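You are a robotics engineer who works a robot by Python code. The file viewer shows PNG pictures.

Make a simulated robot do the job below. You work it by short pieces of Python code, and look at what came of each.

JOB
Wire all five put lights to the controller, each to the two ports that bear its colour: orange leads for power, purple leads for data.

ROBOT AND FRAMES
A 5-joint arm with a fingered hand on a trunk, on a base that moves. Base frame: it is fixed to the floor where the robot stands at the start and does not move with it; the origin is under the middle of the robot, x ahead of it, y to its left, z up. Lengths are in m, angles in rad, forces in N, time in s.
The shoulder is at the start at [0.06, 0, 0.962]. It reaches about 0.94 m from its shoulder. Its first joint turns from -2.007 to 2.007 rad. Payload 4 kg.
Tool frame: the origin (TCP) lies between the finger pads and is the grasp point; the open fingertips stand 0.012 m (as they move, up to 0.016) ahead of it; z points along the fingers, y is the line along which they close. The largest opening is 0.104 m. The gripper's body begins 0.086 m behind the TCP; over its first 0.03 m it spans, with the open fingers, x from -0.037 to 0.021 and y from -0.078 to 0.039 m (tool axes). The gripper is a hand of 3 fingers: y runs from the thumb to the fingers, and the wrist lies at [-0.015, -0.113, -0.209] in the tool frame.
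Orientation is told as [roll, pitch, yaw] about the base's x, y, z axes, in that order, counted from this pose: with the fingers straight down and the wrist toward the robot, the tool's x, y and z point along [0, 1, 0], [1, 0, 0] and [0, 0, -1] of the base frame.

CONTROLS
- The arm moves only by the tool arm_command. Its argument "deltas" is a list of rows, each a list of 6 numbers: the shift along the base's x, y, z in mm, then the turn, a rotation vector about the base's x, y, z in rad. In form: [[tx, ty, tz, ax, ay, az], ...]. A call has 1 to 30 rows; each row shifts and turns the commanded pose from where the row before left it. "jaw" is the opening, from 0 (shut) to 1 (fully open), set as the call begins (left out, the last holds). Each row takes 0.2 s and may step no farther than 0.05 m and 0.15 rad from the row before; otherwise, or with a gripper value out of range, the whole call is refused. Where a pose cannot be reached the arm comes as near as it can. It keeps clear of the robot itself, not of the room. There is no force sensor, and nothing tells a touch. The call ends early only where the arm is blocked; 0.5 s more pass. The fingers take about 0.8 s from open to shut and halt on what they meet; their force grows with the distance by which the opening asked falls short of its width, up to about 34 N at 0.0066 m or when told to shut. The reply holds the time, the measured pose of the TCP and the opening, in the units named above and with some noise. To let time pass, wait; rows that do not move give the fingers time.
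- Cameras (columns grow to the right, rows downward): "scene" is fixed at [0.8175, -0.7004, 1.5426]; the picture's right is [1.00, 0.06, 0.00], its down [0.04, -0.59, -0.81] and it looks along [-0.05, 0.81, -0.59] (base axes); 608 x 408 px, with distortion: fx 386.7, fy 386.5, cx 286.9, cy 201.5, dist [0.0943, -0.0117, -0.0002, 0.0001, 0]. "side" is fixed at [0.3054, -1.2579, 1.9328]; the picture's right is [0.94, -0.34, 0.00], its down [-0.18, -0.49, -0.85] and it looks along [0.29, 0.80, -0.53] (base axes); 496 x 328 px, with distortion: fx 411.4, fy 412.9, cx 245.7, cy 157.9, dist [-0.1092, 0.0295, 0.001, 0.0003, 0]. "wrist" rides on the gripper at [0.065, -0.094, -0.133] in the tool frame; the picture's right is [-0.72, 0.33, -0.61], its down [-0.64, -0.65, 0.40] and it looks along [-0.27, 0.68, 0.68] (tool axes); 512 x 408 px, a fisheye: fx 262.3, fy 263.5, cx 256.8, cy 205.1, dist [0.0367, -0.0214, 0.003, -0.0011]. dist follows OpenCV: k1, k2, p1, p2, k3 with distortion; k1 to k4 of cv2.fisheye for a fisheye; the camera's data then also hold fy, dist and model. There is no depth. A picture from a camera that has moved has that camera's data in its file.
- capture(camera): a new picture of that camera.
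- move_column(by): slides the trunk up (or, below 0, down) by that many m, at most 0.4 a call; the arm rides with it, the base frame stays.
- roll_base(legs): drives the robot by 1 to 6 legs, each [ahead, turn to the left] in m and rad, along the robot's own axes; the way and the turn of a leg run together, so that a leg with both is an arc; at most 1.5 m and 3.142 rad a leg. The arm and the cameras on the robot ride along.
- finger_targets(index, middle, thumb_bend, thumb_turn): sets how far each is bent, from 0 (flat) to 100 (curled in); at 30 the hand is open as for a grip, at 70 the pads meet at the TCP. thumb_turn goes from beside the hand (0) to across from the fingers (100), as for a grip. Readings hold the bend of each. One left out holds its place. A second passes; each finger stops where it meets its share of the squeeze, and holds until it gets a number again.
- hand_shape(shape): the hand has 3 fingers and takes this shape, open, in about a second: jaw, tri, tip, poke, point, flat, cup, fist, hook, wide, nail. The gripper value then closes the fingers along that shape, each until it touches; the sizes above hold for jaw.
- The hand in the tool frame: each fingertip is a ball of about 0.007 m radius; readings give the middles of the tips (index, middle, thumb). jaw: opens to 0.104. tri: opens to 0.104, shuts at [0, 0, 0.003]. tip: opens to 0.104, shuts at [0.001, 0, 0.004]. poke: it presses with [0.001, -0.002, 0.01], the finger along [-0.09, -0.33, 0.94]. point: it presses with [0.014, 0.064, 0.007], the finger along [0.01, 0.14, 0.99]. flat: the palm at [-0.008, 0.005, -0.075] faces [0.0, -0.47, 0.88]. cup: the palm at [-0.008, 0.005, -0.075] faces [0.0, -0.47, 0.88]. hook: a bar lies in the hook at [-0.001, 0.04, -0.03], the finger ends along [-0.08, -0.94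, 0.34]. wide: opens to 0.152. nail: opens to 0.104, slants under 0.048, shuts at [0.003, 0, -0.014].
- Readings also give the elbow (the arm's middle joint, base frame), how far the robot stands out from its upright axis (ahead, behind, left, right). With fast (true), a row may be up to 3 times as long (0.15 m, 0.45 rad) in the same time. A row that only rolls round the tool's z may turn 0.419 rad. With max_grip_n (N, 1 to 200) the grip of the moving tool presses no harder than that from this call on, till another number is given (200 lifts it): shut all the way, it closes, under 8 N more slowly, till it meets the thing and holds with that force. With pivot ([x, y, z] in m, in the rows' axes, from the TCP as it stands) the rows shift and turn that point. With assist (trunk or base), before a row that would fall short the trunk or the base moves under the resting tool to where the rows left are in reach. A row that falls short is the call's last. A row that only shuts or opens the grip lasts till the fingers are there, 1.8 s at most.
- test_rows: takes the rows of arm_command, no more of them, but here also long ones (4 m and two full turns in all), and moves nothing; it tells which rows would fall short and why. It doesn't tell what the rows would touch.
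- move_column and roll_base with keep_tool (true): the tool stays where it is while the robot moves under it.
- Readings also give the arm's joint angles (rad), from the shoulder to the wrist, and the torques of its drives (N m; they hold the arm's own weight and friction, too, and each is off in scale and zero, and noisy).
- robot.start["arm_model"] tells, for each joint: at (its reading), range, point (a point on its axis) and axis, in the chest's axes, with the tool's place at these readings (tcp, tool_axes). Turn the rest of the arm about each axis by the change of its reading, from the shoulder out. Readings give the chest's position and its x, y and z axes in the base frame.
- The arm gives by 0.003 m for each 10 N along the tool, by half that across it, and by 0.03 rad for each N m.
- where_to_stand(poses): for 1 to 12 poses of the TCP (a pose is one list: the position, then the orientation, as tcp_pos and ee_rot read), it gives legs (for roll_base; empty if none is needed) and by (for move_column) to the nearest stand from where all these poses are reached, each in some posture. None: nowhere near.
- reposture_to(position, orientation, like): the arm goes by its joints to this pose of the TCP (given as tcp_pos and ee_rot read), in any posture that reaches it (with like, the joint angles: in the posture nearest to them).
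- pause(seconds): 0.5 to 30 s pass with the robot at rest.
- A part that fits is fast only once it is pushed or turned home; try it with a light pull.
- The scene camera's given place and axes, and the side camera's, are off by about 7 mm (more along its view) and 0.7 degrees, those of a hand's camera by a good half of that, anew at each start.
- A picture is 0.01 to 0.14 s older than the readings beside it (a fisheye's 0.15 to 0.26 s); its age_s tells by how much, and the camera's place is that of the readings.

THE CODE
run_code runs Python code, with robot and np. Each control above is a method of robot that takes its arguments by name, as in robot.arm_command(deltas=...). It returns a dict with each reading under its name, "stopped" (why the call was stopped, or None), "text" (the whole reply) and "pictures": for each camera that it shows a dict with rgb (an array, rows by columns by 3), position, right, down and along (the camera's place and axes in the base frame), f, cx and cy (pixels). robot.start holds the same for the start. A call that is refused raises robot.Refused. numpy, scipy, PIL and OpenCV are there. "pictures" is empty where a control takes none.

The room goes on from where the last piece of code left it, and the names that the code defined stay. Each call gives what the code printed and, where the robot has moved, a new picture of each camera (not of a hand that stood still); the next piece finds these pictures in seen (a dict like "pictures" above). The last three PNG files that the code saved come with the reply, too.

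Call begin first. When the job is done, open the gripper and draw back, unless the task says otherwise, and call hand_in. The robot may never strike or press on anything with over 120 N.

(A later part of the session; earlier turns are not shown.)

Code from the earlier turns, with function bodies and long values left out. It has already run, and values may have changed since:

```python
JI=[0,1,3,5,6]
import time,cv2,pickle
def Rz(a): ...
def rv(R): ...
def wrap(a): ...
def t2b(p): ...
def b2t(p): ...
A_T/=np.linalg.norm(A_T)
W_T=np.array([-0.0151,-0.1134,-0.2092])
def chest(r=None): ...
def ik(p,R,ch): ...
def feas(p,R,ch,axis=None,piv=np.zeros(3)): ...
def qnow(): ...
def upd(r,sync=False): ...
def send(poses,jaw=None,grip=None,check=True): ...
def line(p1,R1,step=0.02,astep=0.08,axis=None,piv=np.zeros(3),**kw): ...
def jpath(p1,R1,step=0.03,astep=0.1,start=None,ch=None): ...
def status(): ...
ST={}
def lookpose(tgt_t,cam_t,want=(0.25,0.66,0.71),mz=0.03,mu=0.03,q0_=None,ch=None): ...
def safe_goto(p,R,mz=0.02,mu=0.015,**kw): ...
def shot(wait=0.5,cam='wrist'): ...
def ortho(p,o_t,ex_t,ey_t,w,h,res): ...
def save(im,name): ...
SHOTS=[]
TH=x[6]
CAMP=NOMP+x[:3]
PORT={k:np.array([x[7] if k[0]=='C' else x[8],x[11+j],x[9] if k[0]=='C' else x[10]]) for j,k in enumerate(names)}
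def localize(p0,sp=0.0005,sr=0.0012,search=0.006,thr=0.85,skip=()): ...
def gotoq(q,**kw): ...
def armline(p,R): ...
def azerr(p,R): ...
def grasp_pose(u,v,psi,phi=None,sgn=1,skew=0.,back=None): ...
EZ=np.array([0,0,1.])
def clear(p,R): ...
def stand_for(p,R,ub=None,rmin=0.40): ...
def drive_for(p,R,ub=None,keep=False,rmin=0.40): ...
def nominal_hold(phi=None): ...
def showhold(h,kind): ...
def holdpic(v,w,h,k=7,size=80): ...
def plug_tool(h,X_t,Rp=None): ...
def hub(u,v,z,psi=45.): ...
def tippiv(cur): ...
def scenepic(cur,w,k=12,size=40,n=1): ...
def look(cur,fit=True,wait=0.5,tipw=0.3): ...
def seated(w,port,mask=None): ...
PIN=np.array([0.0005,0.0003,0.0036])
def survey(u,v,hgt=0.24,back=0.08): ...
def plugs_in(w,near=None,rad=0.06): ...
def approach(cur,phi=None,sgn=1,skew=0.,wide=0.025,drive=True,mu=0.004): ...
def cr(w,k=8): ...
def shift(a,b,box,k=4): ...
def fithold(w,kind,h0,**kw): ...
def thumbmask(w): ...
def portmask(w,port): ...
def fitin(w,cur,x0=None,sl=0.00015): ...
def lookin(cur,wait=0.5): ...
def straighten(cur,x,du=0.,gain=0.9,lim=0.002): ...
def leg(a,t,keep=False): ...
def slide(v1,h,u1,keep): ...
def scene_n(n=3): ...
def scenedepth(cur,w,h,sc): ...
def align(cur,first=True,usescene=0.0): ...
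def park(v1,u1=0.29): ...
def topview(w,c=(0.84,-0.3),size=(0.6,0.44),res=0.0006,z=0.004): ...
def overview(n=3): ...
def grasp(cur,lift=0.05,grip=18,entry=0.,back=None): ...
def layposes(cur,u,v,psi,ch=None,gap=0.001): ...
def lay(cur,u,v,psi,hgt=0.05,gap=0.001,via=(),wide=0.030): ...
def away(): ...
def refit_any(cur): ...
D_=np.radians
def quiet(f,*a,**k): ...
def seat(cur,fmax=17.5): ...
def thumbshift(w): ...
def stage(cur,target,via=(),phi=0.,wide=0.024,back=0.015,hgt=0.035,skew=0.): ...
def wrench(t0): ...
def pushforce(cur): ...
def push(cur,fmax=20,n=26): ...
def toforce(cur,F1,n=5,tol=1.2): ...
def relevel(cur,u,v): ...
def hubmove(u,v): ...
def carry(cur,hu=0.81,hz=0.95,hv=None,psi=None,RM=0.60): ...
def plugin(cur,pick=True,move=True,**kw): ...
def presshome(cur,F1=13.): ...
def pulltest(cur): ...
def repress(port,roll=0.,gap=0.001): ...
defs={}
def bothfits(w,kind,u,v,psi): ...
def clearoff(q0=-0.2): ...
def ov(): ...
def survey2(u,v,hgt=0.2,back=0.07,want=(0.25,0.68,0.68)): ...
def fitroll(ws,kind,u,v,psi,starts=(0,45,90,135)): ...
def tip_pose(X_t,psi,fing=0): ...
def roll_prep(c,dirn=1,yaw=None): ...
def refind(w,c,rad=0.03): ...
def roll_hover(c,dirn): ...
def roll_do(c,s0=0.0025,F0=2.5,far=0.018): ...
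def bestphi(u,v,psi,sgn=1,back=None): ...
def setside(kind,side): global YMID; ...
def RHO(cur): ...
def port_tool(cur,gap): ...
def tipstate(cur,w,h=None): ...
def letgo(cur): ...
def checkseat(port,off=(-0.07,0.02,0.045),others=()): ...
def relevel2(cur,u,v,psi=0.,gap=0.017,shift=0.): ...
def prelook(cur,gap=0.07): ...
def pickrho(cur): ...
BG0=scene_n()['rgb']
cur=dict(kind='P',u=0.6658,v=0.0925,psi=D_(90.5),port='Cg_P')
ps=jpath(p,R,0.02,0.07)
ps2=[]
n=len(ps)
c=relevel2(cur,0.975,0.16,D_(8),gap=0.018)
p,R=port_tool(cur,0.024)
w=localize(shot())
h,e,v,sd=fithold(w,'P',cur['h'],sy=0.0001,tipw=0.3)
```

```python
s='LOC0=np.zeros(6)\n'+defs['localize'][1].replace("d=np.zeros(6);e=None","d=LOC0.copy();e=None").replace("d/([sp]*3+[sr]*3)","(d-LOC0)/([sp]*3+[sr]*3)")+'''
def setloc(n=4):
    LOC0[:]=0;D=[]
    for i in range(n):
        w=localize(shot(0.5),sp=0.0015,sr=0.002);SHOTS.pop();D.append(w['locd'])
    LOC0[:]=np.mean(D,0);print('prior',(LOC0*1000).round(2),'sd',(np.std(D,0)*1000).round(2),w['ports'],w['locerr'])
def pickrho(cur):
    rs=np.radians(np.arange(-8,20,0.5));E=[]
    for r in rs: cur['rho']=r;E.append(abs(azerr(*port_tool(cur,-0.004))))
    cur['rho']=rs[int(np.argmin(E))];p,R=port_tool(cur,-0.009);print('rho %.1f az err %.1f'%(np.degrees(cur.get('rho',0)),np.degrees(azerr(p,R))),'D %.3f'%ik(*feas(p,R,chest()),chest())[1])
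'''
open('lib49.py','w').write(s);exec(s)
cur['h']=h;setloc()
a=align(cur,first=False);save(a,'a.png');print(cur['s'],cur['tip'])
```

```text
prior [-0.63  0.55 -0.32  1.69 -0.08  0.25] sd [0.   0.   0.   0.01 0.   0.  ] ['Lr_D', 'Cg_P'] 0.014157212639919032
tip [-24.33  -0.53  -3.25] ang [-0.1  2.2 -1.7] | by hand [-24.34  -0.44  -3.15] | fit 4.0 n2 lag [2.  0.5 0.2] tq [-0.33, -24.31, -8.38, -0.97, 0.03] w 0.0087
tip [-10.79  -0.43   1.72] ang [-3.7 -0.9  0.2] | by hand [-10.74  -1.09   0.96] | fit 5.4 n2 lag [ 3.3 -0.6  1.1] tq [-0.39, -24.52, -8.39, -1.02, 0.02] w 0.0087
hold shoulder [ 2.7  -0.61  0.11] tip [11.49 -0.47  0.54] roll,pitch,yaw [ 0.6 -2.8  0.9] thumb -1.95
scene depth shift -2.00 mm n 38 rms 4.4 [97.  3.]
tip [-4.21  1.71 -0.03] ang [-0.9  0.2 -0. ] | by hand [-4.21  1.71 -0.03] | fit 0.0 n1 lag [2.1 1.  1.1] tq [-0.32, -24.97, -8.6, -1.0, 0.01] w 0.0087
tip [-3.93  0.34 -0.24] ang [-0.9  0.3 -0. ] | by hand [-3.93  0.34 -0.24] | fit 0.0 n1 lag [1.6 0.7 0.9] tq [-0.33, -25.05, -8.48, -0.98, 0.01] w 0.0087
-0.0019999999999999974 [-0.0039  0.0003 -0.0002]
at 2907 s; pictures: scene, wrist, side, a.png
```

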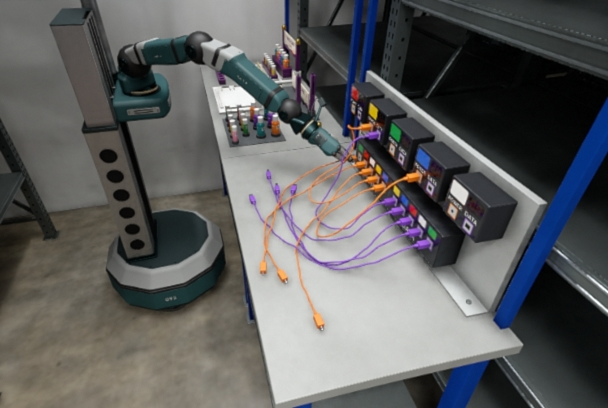

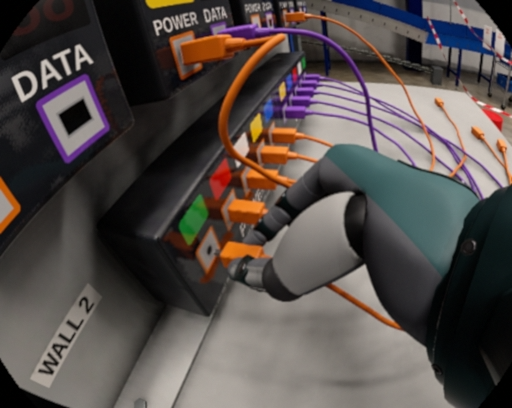

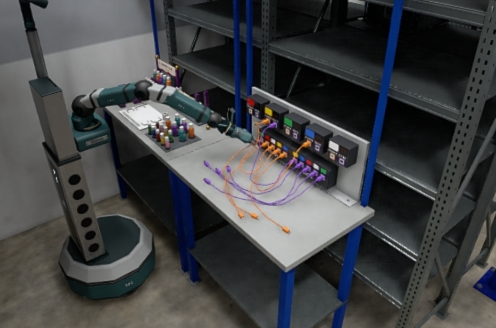

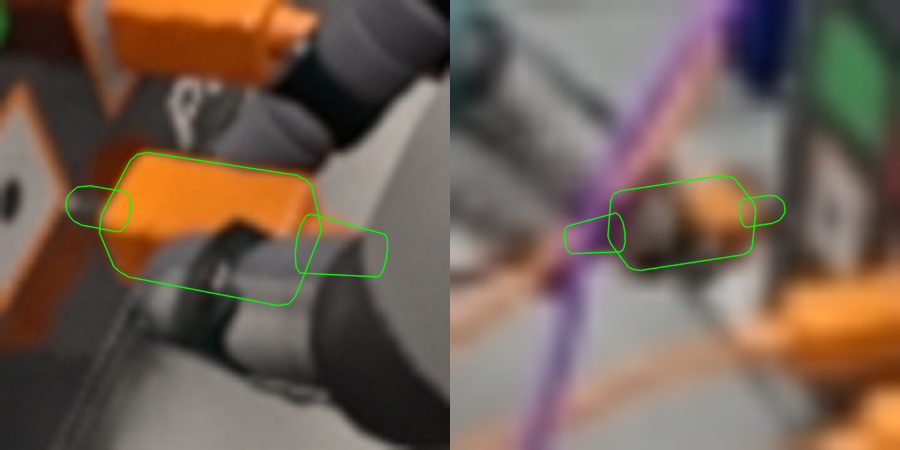

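```python
b=seat(cur)
if b is not None: save(b,'a.png')
status()
```

```text
0.81 [-0.6 -2.2 0.1] 2.2N | 2.14 [-0.1 -1.9 0.9] 3.3N | 2.33 [-0.1 -0.7 1.9] 4.6N | 2.87 [ 0.1 -0.3 1.1] 5.7N | 3.06 [-0.4 1.7 2.4] 7.2N | 3.96 [-0.1 1.5 1.2] 8.1N | 4.25 [-0.1 2.  2. ] 10.3N | 4.54 [-1.2 1.6 2.5] 11.8N | 7.91 [-0.7 0.6 3. ] 9.6N | 8.14 [-1.1 0.4 3. ] 10.2N | 7.68 [-1.9 0.  3.3] 13.0N
push ends: ok True force [13.   0.5 -1.8] [[0.0016, 0.011, 0.0035], [-0.0093, -0.0032, -0.0586], [-0.002, -0.0122, 0.0022]]
ymid-thumb 3.01 thumb -2.29 | hold shoul
depth 8.35 off [-0.    0.01] ang [-0.9 -2.  -0.7] F -3.2 fit ... pull -3.1 N at depth 8.4 holds True ; home at 8.7
Cg_P shoulder off mm [-1.   -0.05  0.04] deg [ 3.3  2.2 -1.3] fit 4.2
tcp_t [0.9762 0.0657 0.9632] err mm [-0.231  -0.3467  1.338 ] deg [0.13 0.31 0.18] base [0.3267 0.6457 0.0199] chest z 1.0967 w 0.0247 q [0.843 1.007 1.115 0.016 1.11 ]
at 2930 s; pictures: scene, wrist, side, a.png
```

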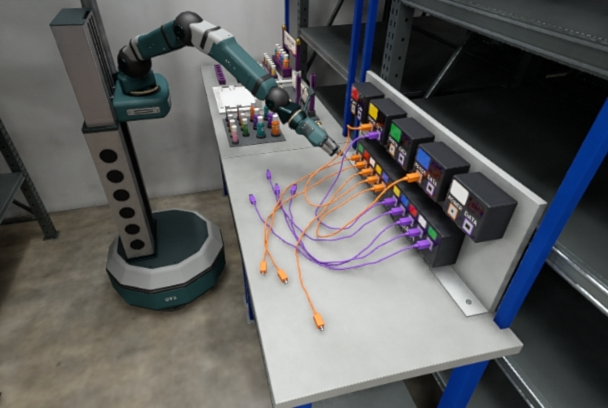

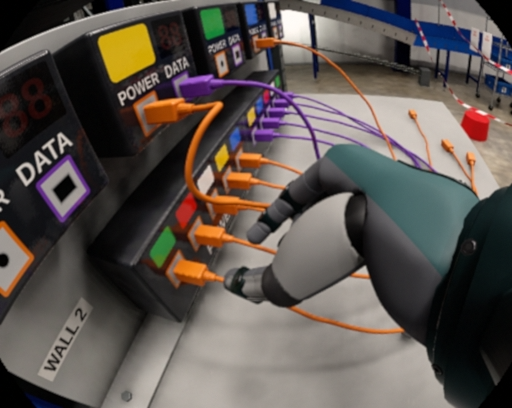

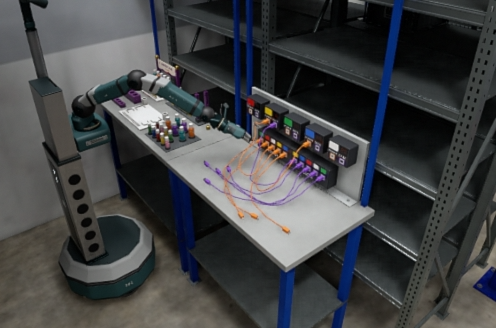

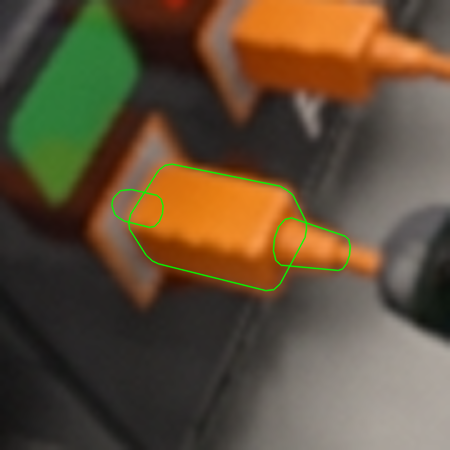

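```python
w=localize(shot());SHOTS.pop();print(w['ports'])
ims=[seated(w,k)[1] for k in ('Cg_P','Cr_P','Ly_P')]
pc,Rc=ST['cmd'];line(pc+t2b([-0.02,0.04,0.01]),Rc,step=0.01,axis=EZ,piv=PIN)
w=localize(shot());SHOTS.pop();print(w['ports'])
ims2=[seated(w,k)[1] for k in ('Cg_P','Cr_P','Ly_P')]
save(np.vstack([np.hstack(ims),np.hstack(ims2)]),'a.png')
```

```text
['Lr_D', 'Lg_P', 'Lg_D']
Cg_P shoulder off mm [-0.95 -0.06  0.05] deg [ 3.2  1.7 -1. ] fit 4.3
Cr_P shoulder off mm [-0.91 -0.08  0.07] deg [ 4.8  0.  -0.4] fit 4.1
Ly_P shoulder off mm [-0.79 -0.08  0.21] deg [ 3.3  0.4 -2. ] fit 5.3
['Lr_P', 'Lr_D', 'Lg_P', 'Lg_D']
Cg_P shoulder off mm [-0.83 -0.09  0.07] deg [ 2.   1.5 -0.8] fit 4.2
Cr_P shoulder off mm [-0.99 -0.09  0.09] deg [ 5.1 -1.3 -1.2] fit 5.7
Ly_P shoulder off mm [-0.93 -0.05  0.14] deg [ 3.2  0.3 -1.9] fit 5.1
at 2933 s; pictures: scene, wrist, side, a.png
```

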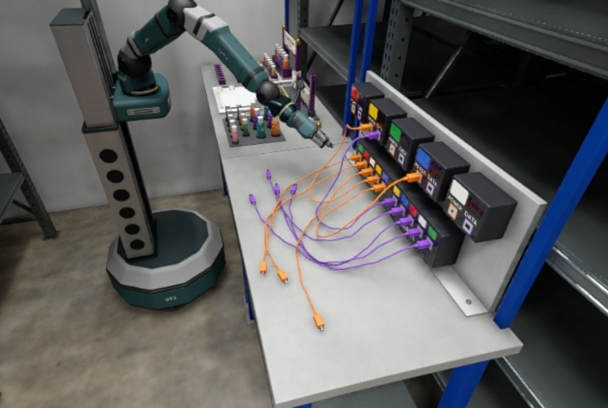

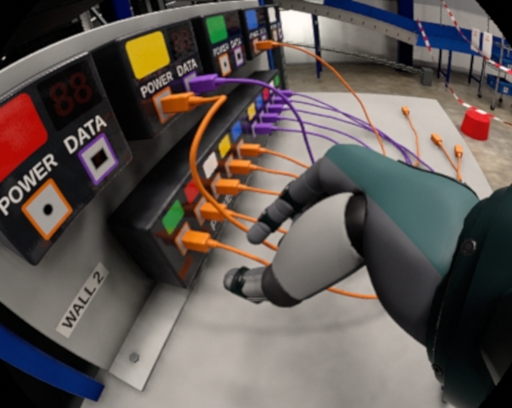

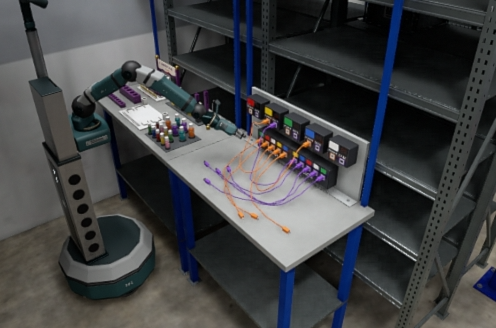

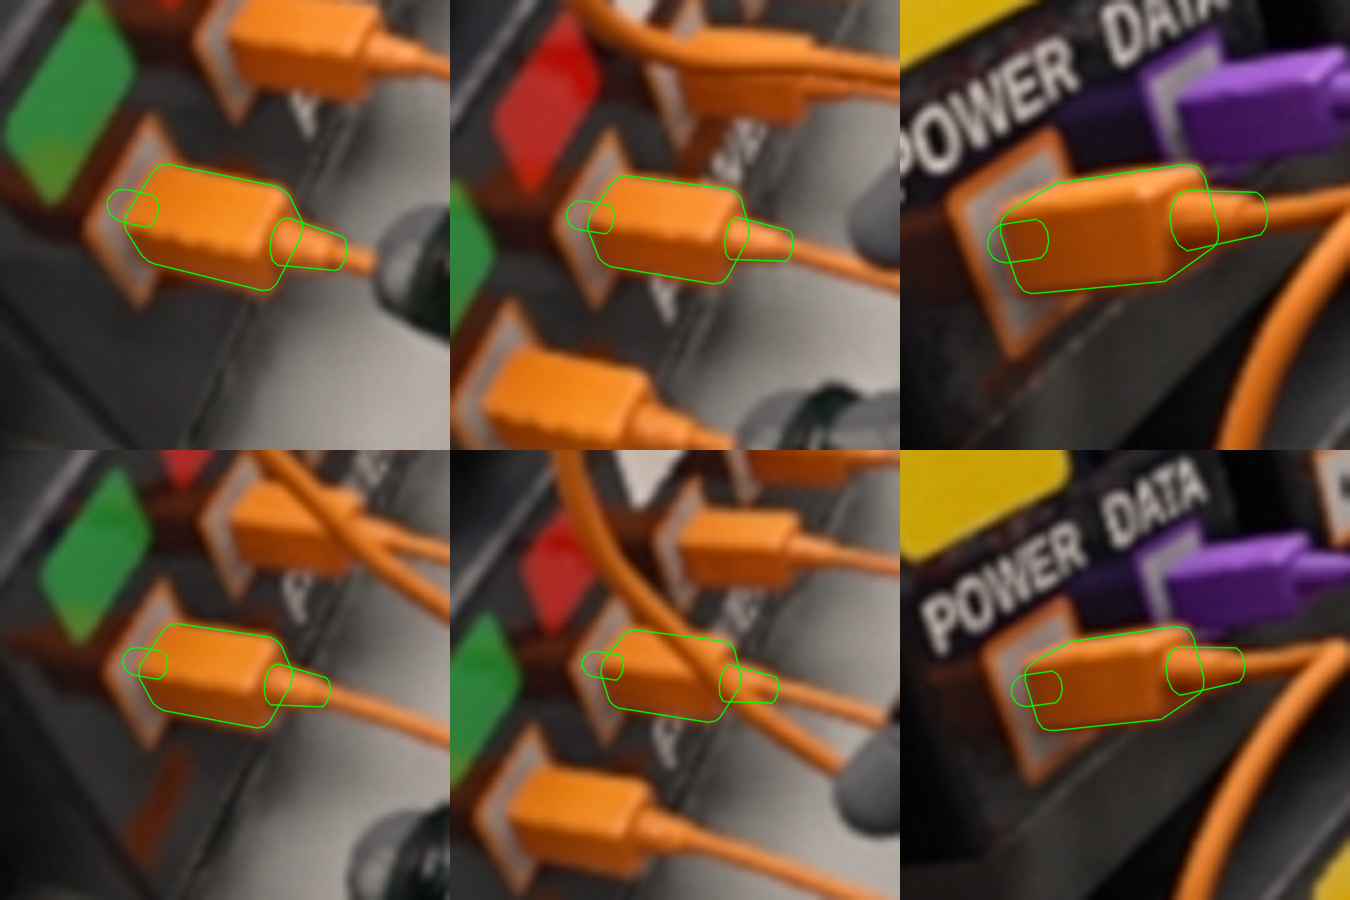

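```python
LOC0[:]=0
pc,Rc=ST['cmd'];line(pc+t2b([-0.03,0.07,0.01]),Rc,step=0.012,axis=EZ,piv=PIN);pc,Rc=ST['cmd'];line(pc+t2b([-0.04,0.01,0.12]),Rc,step=0.02,axis=EZ,piv=PIN)
gotoq([0.45,0.05,1.75,1.1,1.0]);ov()
```

```text
at 2942 s; pictures: scene, wrist, side, o.png, s.png
```

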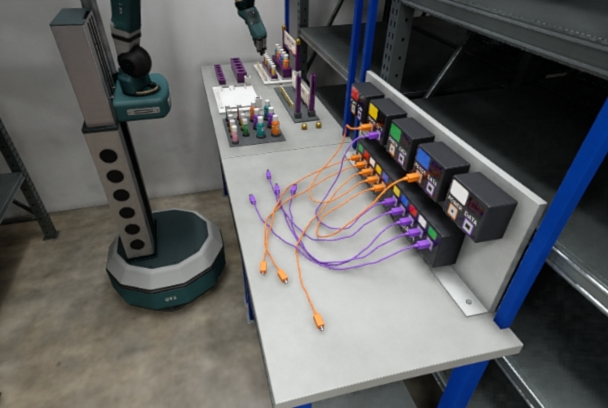

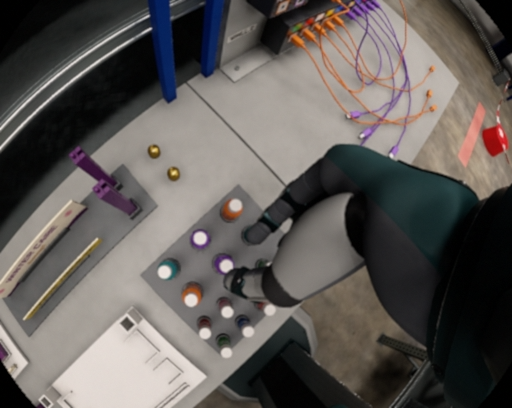

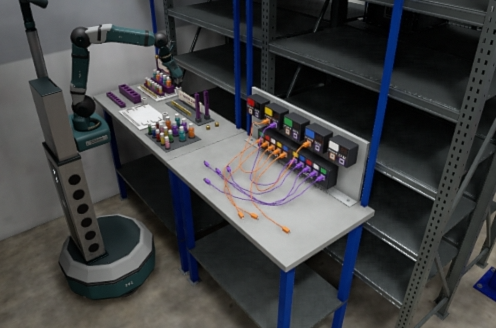

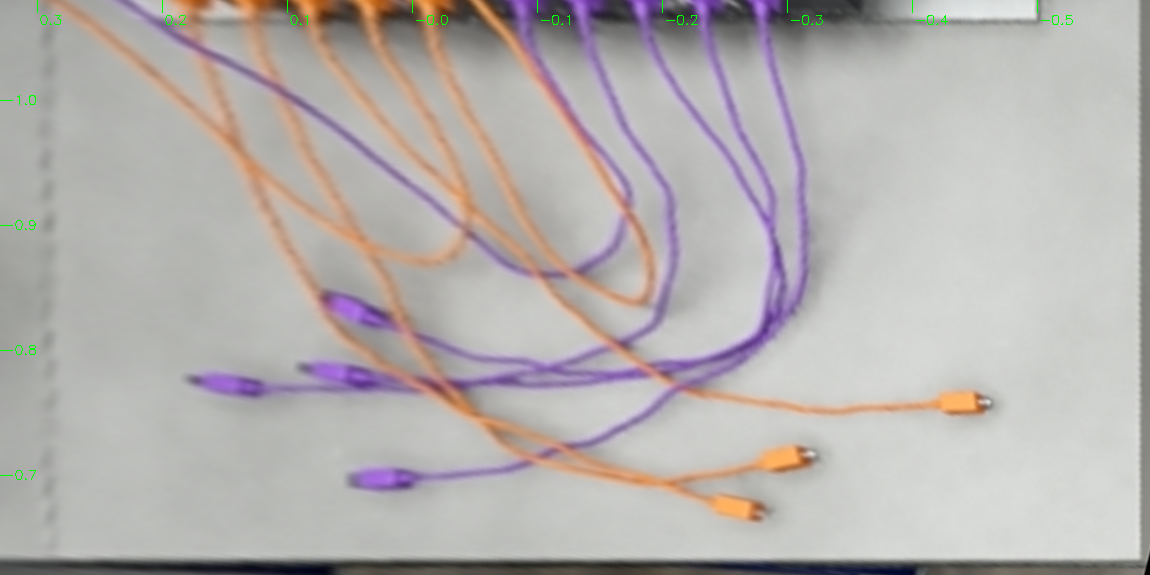

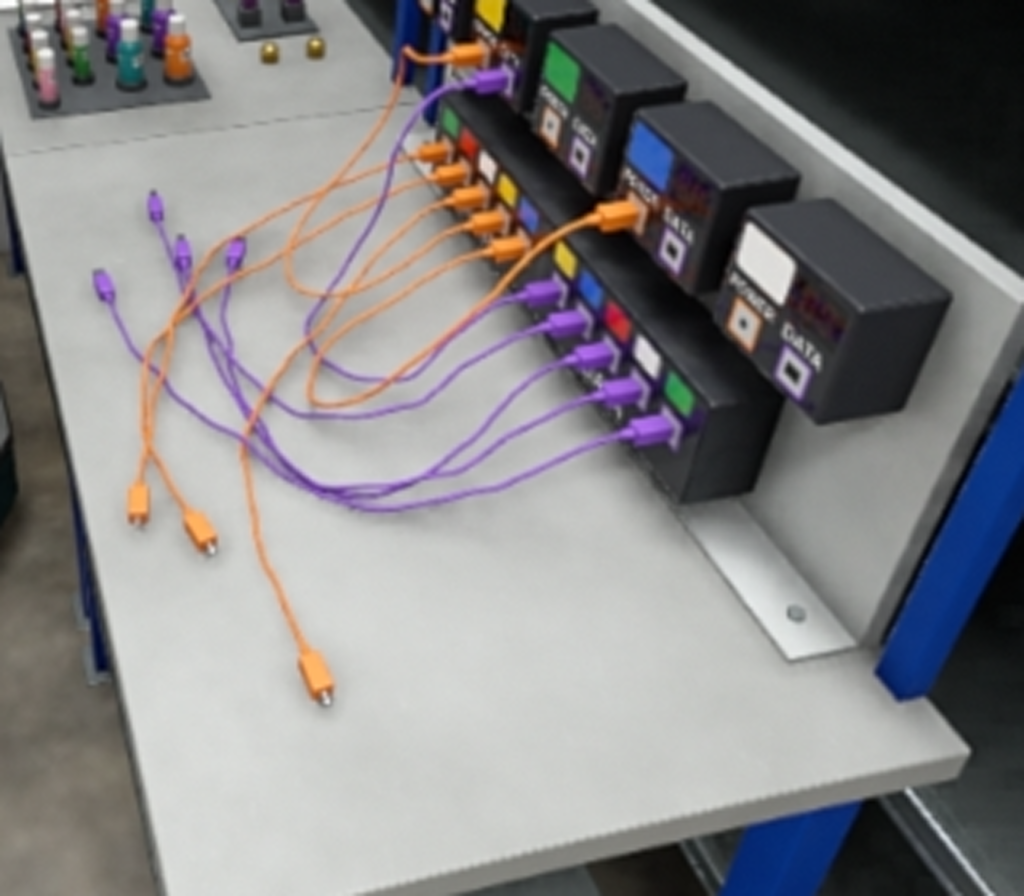

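```python
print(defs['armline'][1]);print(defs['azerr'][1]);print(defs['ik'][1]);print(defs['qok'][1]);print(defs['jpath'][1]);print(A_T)
s='''
REV=[False]
if 'armline0' not in globals(): armline0=armline
def armline(p,R):
    W,az=armline0(p,R);return W,(wrap(az+np.pi) if REV[0] else az)
'''
open('lib50.py','w').write(s);exec(s)
REV[0]=True
for u,v,ps in [(0.672,-0.272,-100),(0.715,-0.312,-82),(0.715,-0.312,-95),(0.76,-0.455,-87),(0.74,-0.45,-105)]:
    p,R=grasp_pose(u,v,D_(ps));W,az=armline(p,R);s_=stand_for(p,R,0.35)
    ch=(t2b([s_[0],s_[1],1.097]),Rz(TH));q,Dd=ik(p,R,ch)
    print(ps,np.round(s_,3),W.round(3),'az %.1f'%np.degrees(az),q.round(2),round(Dd,3),np.round(clear(p,R),3),b2t(p+R@CAMP).round(3))
REV[0]=False
```

```text
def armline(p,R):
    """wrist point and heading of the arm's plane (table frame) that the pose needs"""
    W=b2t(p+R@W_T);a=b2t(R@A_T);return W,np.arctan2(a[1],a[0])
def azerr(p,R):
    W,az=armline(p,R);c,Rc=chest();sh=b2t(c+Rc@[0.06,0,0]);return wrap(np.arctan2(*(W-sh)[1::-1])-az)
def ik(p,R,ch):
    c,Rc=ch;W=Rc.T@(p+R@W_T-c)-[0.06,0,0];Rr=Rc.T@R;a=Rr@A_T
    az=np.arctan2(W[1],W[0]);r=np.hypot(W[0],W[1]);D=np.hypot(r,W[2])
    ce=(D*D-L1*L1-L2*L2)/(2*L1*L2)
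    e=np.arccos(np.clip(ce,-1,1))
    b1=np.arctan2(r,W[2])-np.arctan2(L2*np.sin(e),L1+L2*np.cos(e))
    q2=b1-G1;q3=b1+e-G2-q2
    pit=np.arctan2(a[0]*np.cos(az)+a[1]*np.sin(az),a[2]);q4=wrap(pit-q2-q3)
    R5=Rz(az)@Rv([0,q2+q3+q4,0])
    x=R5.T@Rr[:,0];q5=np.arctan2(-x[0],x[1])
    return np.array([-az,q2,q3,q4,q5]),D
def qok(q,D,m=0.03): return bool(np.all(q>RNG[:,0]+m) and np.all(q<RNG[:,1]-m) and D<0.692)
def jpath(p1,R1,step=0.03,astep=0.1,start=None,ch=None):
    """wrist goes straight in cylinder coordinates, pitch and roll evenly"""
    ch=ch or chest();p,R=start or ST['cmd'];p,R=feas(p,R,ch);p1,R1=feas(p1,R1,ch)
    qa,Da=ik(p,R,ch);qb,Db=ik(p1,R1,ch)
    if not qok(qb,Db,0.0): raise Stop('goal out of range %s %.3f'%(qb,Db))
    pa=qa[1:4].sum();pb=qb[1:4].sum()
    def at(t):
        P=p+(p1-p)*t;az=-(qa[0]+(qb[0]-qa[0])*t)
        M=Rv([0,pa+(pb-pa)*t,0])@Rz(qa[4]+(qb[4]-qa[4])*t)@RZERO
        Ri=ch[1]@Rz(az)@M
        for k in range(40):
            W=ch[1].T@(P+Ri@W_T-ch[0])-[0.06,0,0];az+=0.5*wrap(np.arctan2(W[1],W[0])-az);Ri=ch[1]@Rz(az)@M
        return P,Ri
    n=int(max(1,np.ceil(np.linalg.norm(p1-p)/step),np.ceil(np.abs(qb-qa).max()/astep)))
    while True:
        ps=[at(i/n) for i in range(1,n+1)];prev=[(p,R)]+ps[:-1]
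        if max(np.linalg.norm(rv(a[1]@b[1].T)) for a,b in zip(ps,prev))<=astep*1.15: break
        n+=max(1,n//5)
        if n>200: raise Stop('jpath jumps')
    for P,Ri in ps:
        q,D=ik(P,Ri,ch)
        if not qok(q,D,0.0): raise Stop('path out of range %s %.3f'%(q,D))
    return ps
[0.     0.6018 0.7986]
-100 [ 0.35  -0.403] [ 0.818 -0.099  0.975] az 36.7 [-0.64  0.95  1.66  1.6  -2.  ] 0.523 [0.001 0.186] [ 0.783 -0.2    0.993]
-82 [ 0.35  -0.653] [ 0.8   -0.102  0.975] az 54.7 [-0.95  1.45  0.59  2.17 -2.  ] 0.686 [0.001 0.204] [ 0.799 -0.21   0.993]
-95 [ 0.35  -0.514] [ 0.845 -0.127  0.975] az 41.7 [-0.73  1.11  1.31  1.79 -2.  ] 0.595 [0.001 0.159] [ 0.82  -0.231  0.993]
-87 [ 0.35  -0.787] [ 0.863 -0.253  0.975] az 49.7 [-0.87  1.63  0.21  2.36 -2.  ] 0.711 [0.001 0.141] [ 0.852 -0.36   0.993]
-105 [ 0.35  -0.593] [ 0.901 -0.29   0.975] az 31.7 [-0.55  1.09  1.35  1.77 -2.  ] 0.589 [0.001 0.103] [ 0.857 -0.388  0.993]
at 2942 s; pictures: none, as the robot has not moved
```

```python
REV[0]=True
cur=dict(kind='P',u=0.672,v=-0.272,psi=D_(-100),port='Lg_P')
p,R=grasp_pose(cur['u'],cur['v'],cur['psi']);drive_for(p,R,ub=0.345)
gotoq([-0.75,0.1,1.75,1.2,-1.9])
def dry(ps):
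    pr=[ST['cmd']]+ps[:-1];rows=[[float(x) for x in np.r_[(a[0]-b[0])*1000,rv(a[1]@b[1].T)]] for a,b in zip(ps,pr)]
    return robot.test_rows(deltas=rows[:30])['text']
ph,Rh=feas(p+0.09*EZ,R,chest());ps=jpath(ph,Rh,0.04,0.12);ps+=[feas(p+z*EZ,R,chest()) for z in (0.06,0.03,0.0)];print(len(ps));print(dry(ps)[:900])
print(np.array([np.r_[b2t(a),b2t(a+b@W_T),clear(a,b)] for a,b in ps[::3]]).round(3))
```

```text
stand [ 0.3458 -0.4091 -0.0291] wanted 0.345 -0.406 az err deg 0.09
12
every row is in reach
fingertips at the last pose, as now bent (base frame): [[0.702, -0.043, 0.858], [0.718, 0.006, 0.882], [0.74, -0.037, 0.859]]
[[ 0.751 -0.158  1.114  0.734 -0.121  1.349  0.241  0.278]
 [ 0.723 -0.193  1.053  0.774 -0.101  1.267  0.183  0.262]
 [ 0.695 -0.229  0.992  0.805 -0.093  1.154  0.127  0.2  ]
 [ 0.676 -0.253  0.921  0.818 -0.099  1.035  0.061  0.186]]
at 2973 s; pictures: scene, wrist, side
```

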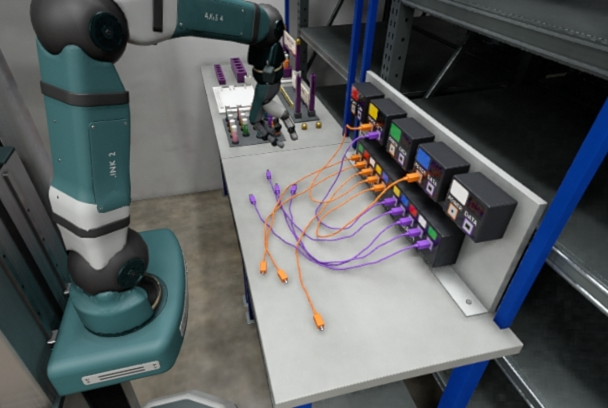

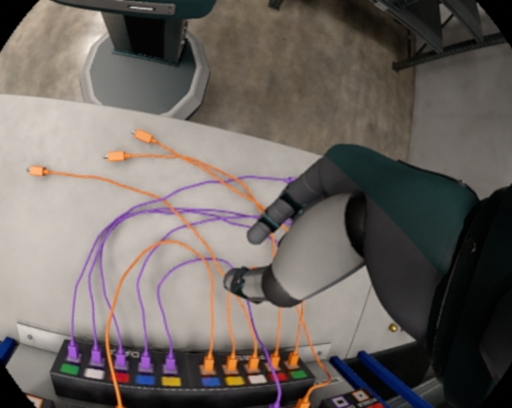

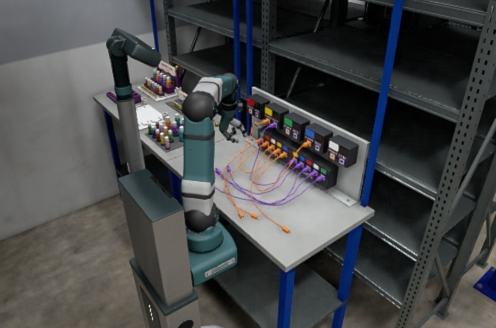

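```python
w=localize(shot());SHOTS.pop();P=plugs_in(w,(0.69,-0.29),0.06)
q=min(P,key=lambda q:np.hypot(q['u']-0.672,q['v']+0.272));cur.update(u=q['u'],v=q['v'],psi=q['psi'])
a=approach(cur,drive=False,wide=0.023);w=localize(shot());SHOTS.pop();o_,im=bothfits(w,'P',cur['u'],cur['v'],cur['psi']);save(np.hstack([a,cv2.resize(im,(225,450))]),'a.png');status()
print('az err',np.degrees(azerr(*grasp_pose(cur['u'],cur['v'],cur['psi']))))
```

```text
P u 0.7155 v -0.3141 psi -77.4 fit 2.9
P u 0.6705 v -0.2761 psi -102.1 fit 2.6
hover fit [ 0.6687 -0.2769 -1.7846] psi -102.2 e 3.7 moved mm [-1.7 -0.8]
P flat [ 0.6688 -0.2768 -1.7853] 3.58 | side [ 0.6704 -0.2753 -1.7855] 3.98 psi -102
tcp_t [ 0.6828 -0.2191  0.8868] err mm [-0.435  -1.2679  0.8328] deg [-0.01 -0.14 -0.06] base [ 0.3458 -0.4091 -0.0291] chest z 1.0961 w 0.024 q [-0.74   0.956  1.543  1.707 -1.943]
az err 1.0740010974106224
at 2979 s; pictures: scene, wrist, side, a.png
```

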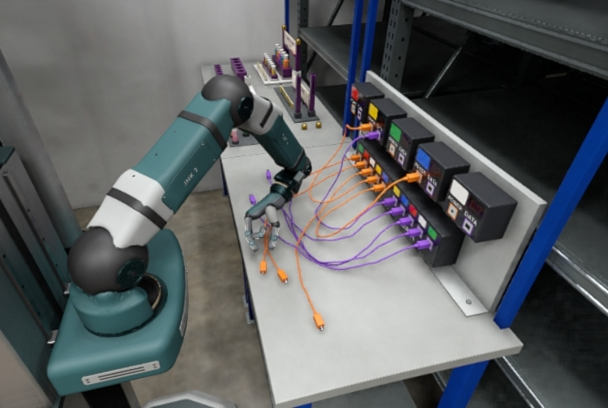

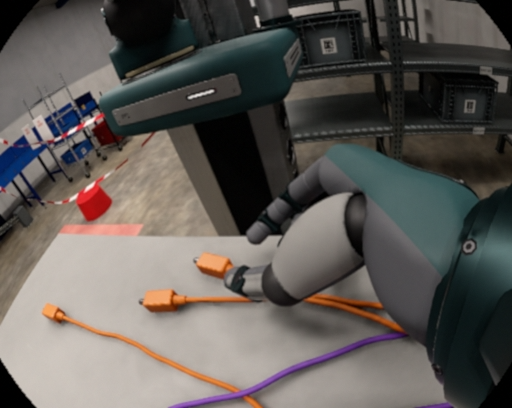

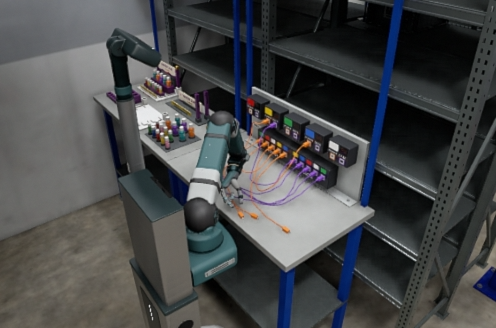

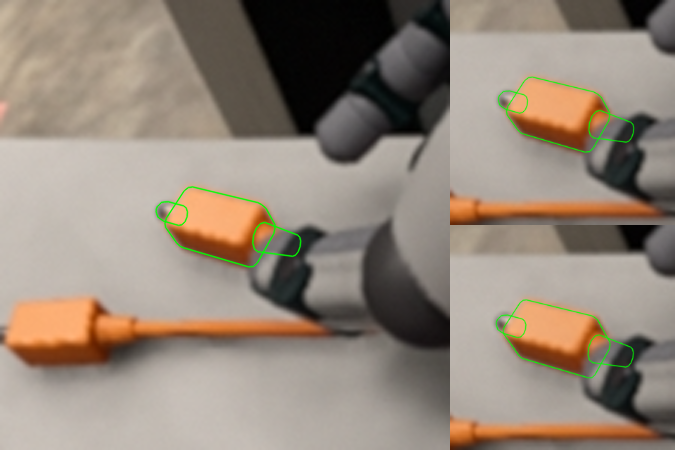

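```python
b=grasp(cur,lift=0.05);REV[0]=False;save(b,'a.png')
hub(0.70,-0.20,0.98,-125.);print(qnow().round(2))
hub(0.70,-0.10,1.0,170.);print(qnow().round(2))
hub(0.74,-0.03,1.0,70.);status()
```

```text
yaw left over 0.9
before closing: off mm [-0.3 -0.   3.4] [-0.2  1.3 -1.6] w 0.024 tq [-0.01, -18.08, -3.72, 0.42, -0.12]
held width 0.0109 [[0.0001, 0.0133, 0.0041], [-0.0078, -0.0029, -0.0589], [0.0012, -0.012, 0.0028]]
hold shoulder [-2.3  -1.88  0.59] tip [ 6.48 -2.05  0.05] roll,pitch,yaw [-1.4  3.5 -1.1] fit 4.0
[-0.71  0.18  2.12  0.84 -1.18]
[-0.8   0.34  1.83  0.98  0.04]
tcp_t [ 0.7379 -0.0313  0.9993] err mm [-2.1265 -1.2639 -0.7   ] deg [-0.01  0.15 -0.19] base [ 0.3458 -0.4091 -0.0291] chest z 1.0961 w 0.0121 q [-0.815  0.384  1.763  0.997  1.81 ]
at 3001 s; pictures: scene, wrist, side, a.png
```

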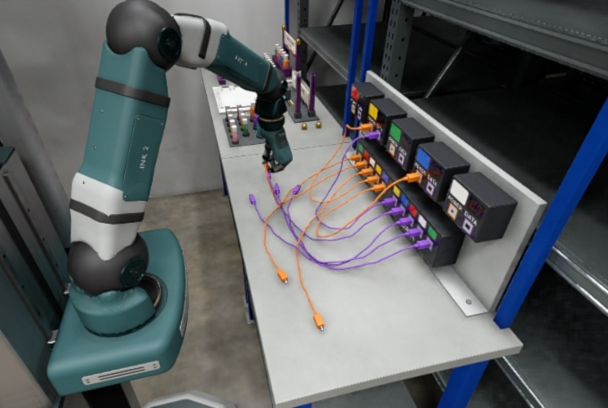

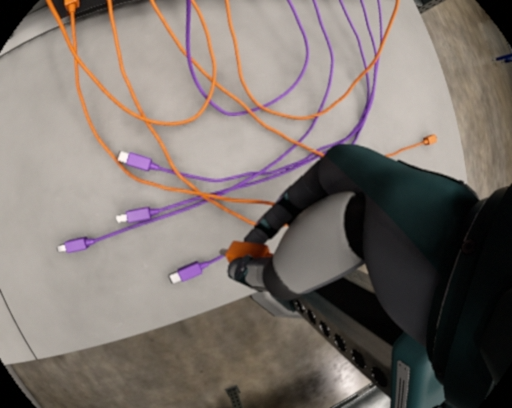

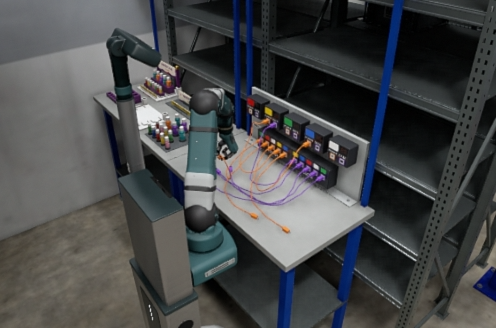

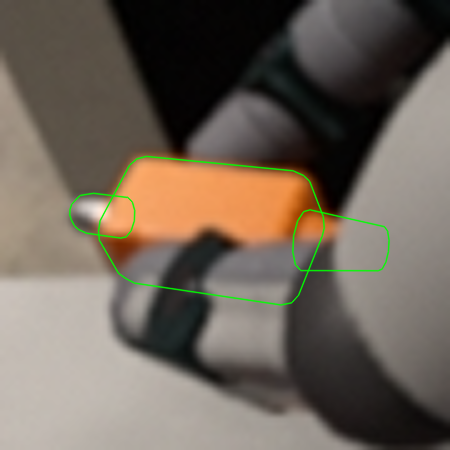

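```python
carry(cur,hz=1.02,hu=0.77,hv=0.0,psi=55.,RM=0.61);status()
def over(cur,pts):
    p,R=port_tool(cur,0.05)
    for X in pts: safe_goto(*feas(t2b(X),R,chest(),axis=EZ),step=0.02,astep=0.06,mu=0.008);print(qnow().round(2))
over(cur,[(0.80,0.05,1.22)])
```

```text
hubs 0.77 0.00, 0.77 0.00 stand -0.41 -> 0.00 -> 0.42
stand [0.2874 0.4141 0.0359] wanted 0.290 0.416 az err deg 0.13
tcp_t [ 0.7528 -0.0115  1.0192] err mm [0. 0. 0.] deg [0. 0. 0.] base [0.2874 0.4141 0.0359] chest z 1.0963 w 0.0117 q [0.892 0.77  1.073 1.306 0.473]
[ 0.77 -0.01  2.    0.06  1.21]
at 3081 s; pictures: scene, wrist, side
```

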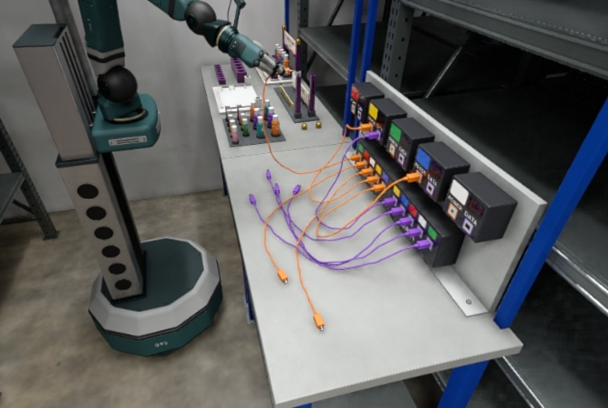

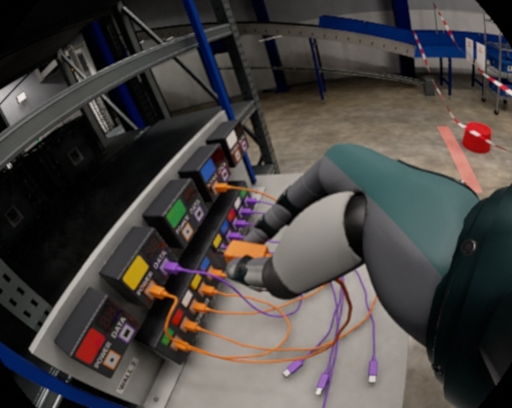

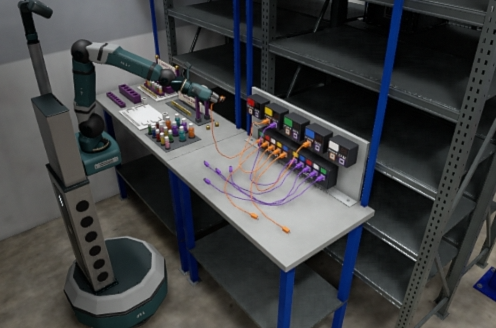

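```python
over(cur,[(0.93,-0.08,1.16)])
cur['bg']=scene_n()['rgb']
a=prelook(cur,gap=0.025);save(a,'a.png');status()
```

```text
[0.78 0.56 1.4  0.09 1.21]
hold shoulder [-1.38 -1.45  1.58] tip [ 7.4  -1.86  1.31] roll,pitch,yaw [-2.5  1.8 -2.7] fit 3.9
rho -3.5 az err 0.4 D 0.661
tcp_t [ 1.0036 -0.1113  1.0673] err mm [1.2773 0.7058 0.738 ] deg [-0.04  0.02  0.21] base [0.2874 0.4141 0.0359] chest z 1.0963 w 0.0117 q [0.754 0.906 1.065 0.073 1.203]
at 3087 s; pictures: scene, wrist, side, a.png
```

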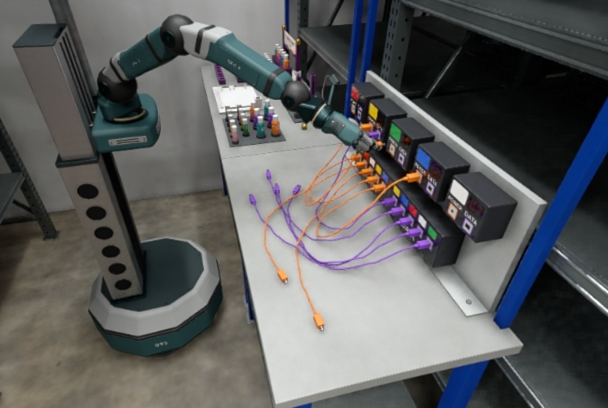

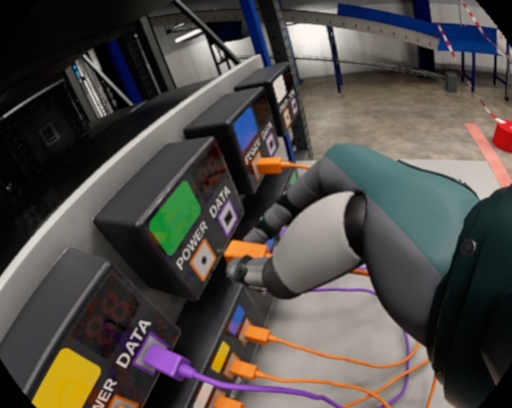

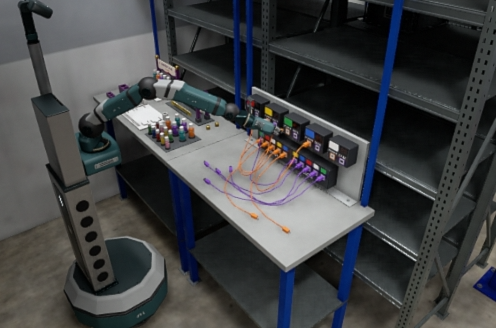

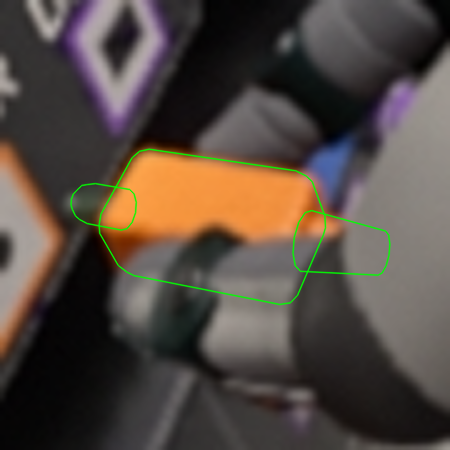

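```python
open('lib51.py','w').write('''
def dry(ps):
    pr=[ST['cmd']]+ps[:-1];rows=[[float(x) for x in np.r_[(a[0]-b[0])*1000,rv(a[1]@b[1].T)]] for a,b in zip(ps,pr)]
    return robot.test_rows(deltas=rows[:30])['text']
def over(cur,pts):
    p,R=port_tool(cur,0.05)
    for X in pts: safe_goto(*feas(t2b(X),R,chest(),axis=EZ),step=0.02,astep=0.06,mu=0.008)
def finishplug(cur):
    line(*port_tool(cur,0.02),step=0.008)
    a,t=quiet(align,cur,False);L=t.strip().split('\\n');print('\\n'.join(l[:100] for l in L));ims=[a]
    if abs(cur['s'])>0.003 or np.abs(cur['tip'][1:]).max()>0.0009: save(a,'a.png');print('CHECK before pushing');return
    b=seat(cur)
    if b is not None: ims.append(b)
    save(cv2.resize(np.hstack(ims),None,fx=0.7,fy=0.7,interpolation=cv2.INTER_AREA),'a.png')
''');exec(open('lib51.py').read())
finishplug(cur);status()
```

```text
tip [-19.51   1.3    1.81] ang [ 0.3 -1.2  0.2] | by hand [-19.5    0.97   1.37] | fit 3.9 n3 lag [0
tip [-11.75   1.76  -0.04] ang [ 1.7 -1.5  2.5] | by hand [-11.35   0.91  -0.76] | fit 4.2 n2 lag [1
hold shoulder [-1.74 -0.69  2.31] tip [ 7.06 -0.68  2.48] roll,pitch,yaw [-1.4 -1.1  0.1] thumb -2.2
scene depth shift -1.00 mm n 43 rms 4.7 [128.   6.]
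tip [-2.89  0.03 -0.44] ang [ 4.8 -0.5  1.8] | by hand [-2.89  0.03 -0.44] | fit 0.0 n1 lag [1.3 2.2
  0.51 [ 4.5 -0.9 1.6] 1.2N | 1.49 [5.1 0.1 3. ] 2.0N | 2.05 [5.5 0.7 3.6] 3.7N | 2.15 [ 5.2 -0.3 2.7] 3.0N | 2.49 [5.2 0.2 2.5] 4.6N | 3.52 [ 6.7 -1.3 1.3] 6.4N | 4.39 [7.5 1.3 1.5] 8.4N | 4.67 [7.5 1.9 1.3] 9.6N | 5.11 [7.8 1.8 1.7] 11.8N | 9.00 [8.3 0.2 2.3] 9.1N | 9.12 [ 8.3 -0.5 2.4] 9.7N | 9.30 [8.6 0.3 3. ] 14.0N
push ends: ok True force [14.  0.  0.] [[0.0008, 0.0118, 0.0043], [-0.0078, -0.002, -0.0592], [0.0013, -0.0117, 0.003]]
ymid-thumb 3.14 thumb -2.37 | hold shoul
depth 9.35 off [-0.01  0.01] ang [ 8.8 -1.2  0.8] F -2.8 fit ... pull -2.8 N at depth 9.4 holds True ; home at 6.5
Lg_P shoulder off mm [-0.36 -0.1   0.07] deg [-10.9  -0.2   1.7] fit 4.1
tcp_t [ 0.9813 -0.1109  1.0856] err mm [-0.4739  1.229   1.5953] deg [-0.04  0.26  0.05] base [0.2874 0.4141 0.0359] chest z 1.0963 w 0.0267 q [0.771 0.84  1.084 0.199 1.169]
at 3117 s; pictures: scene, wrist, side, a.png
```

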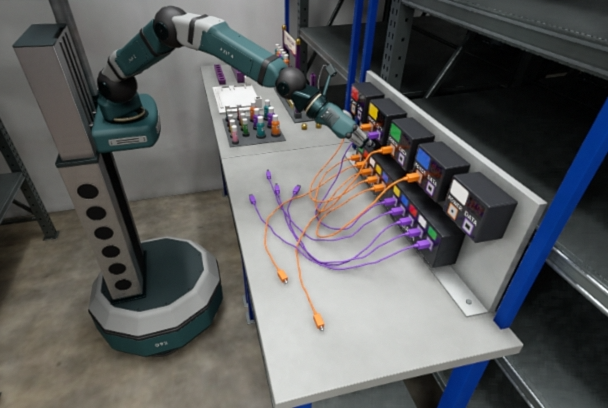

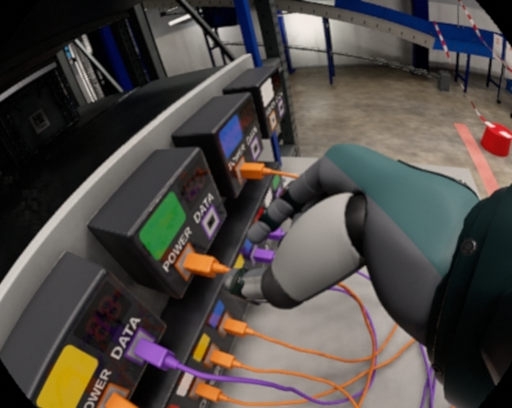

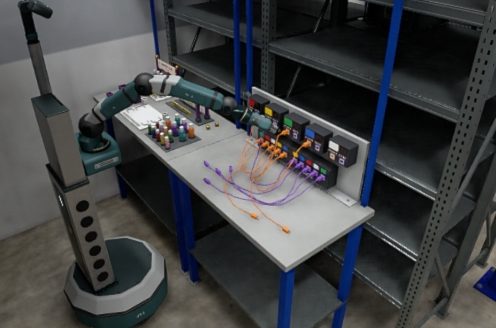

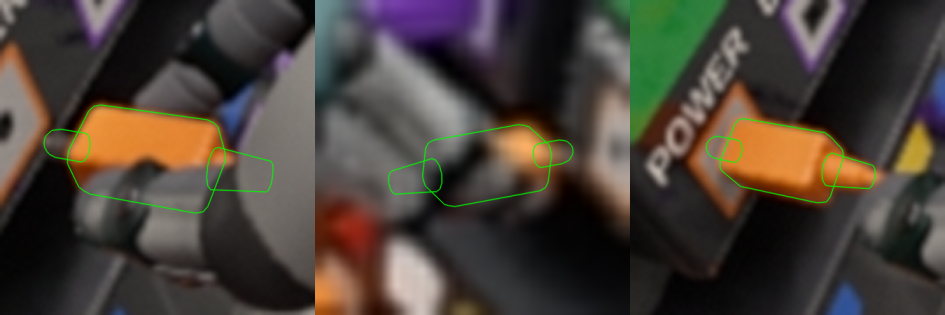

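```python
pc,Rc=ST['cmd'];line(pc+t2b([-0.05,0.02,0.06]),Rc,step=0.015)
LW_=[]
p,R=lookpose([1.0535,0.132,1.07],[0.90,0.17,1.12],want=(0.45,0.6,0.66),mz=0.15,mu=0.025);safe_goto(p,R,mu=0.015)
w=localize(shot(0.7),sp=0.001,sr=0.002);SHOTS.pop();LW_.append(w);print(w['ports'],w['locerr'])
p,R=plug_tool(nominal_hold(),PORT['Lr_D']);p,R=feas(p+t2b([-0.04,0.01,0.03]),R,chest());safe_goto(p,R,mu=0.01)
w=localize(shot(0.7),sp=0.001,sr=0.002);SHOTS.pop();LW_.append(w);print(w['ports'],w['locerr'])
save(np.hstack([ortho(q,[1.0535,0.132,1.075],[0,-1,0],[0,0,-1],0.12,0.11,0.0002) for q in LW_]),'a.png')
```

```text
look q [ 0.6049  0.6584  1.5466 -0.1119  0.2762] cam [0.8979 0.1647 1.12  ] dist 0.167 dir [0.3756 0.6239 0.6853] clear [0.15  0.052]
['Lr_P', 'Lr_D'] 0.025278027111312905
['Lr_P', 'Lr_D'] 0.015281692625973444
at 3125 s; pictures: scene, wrist, side, a.png
```

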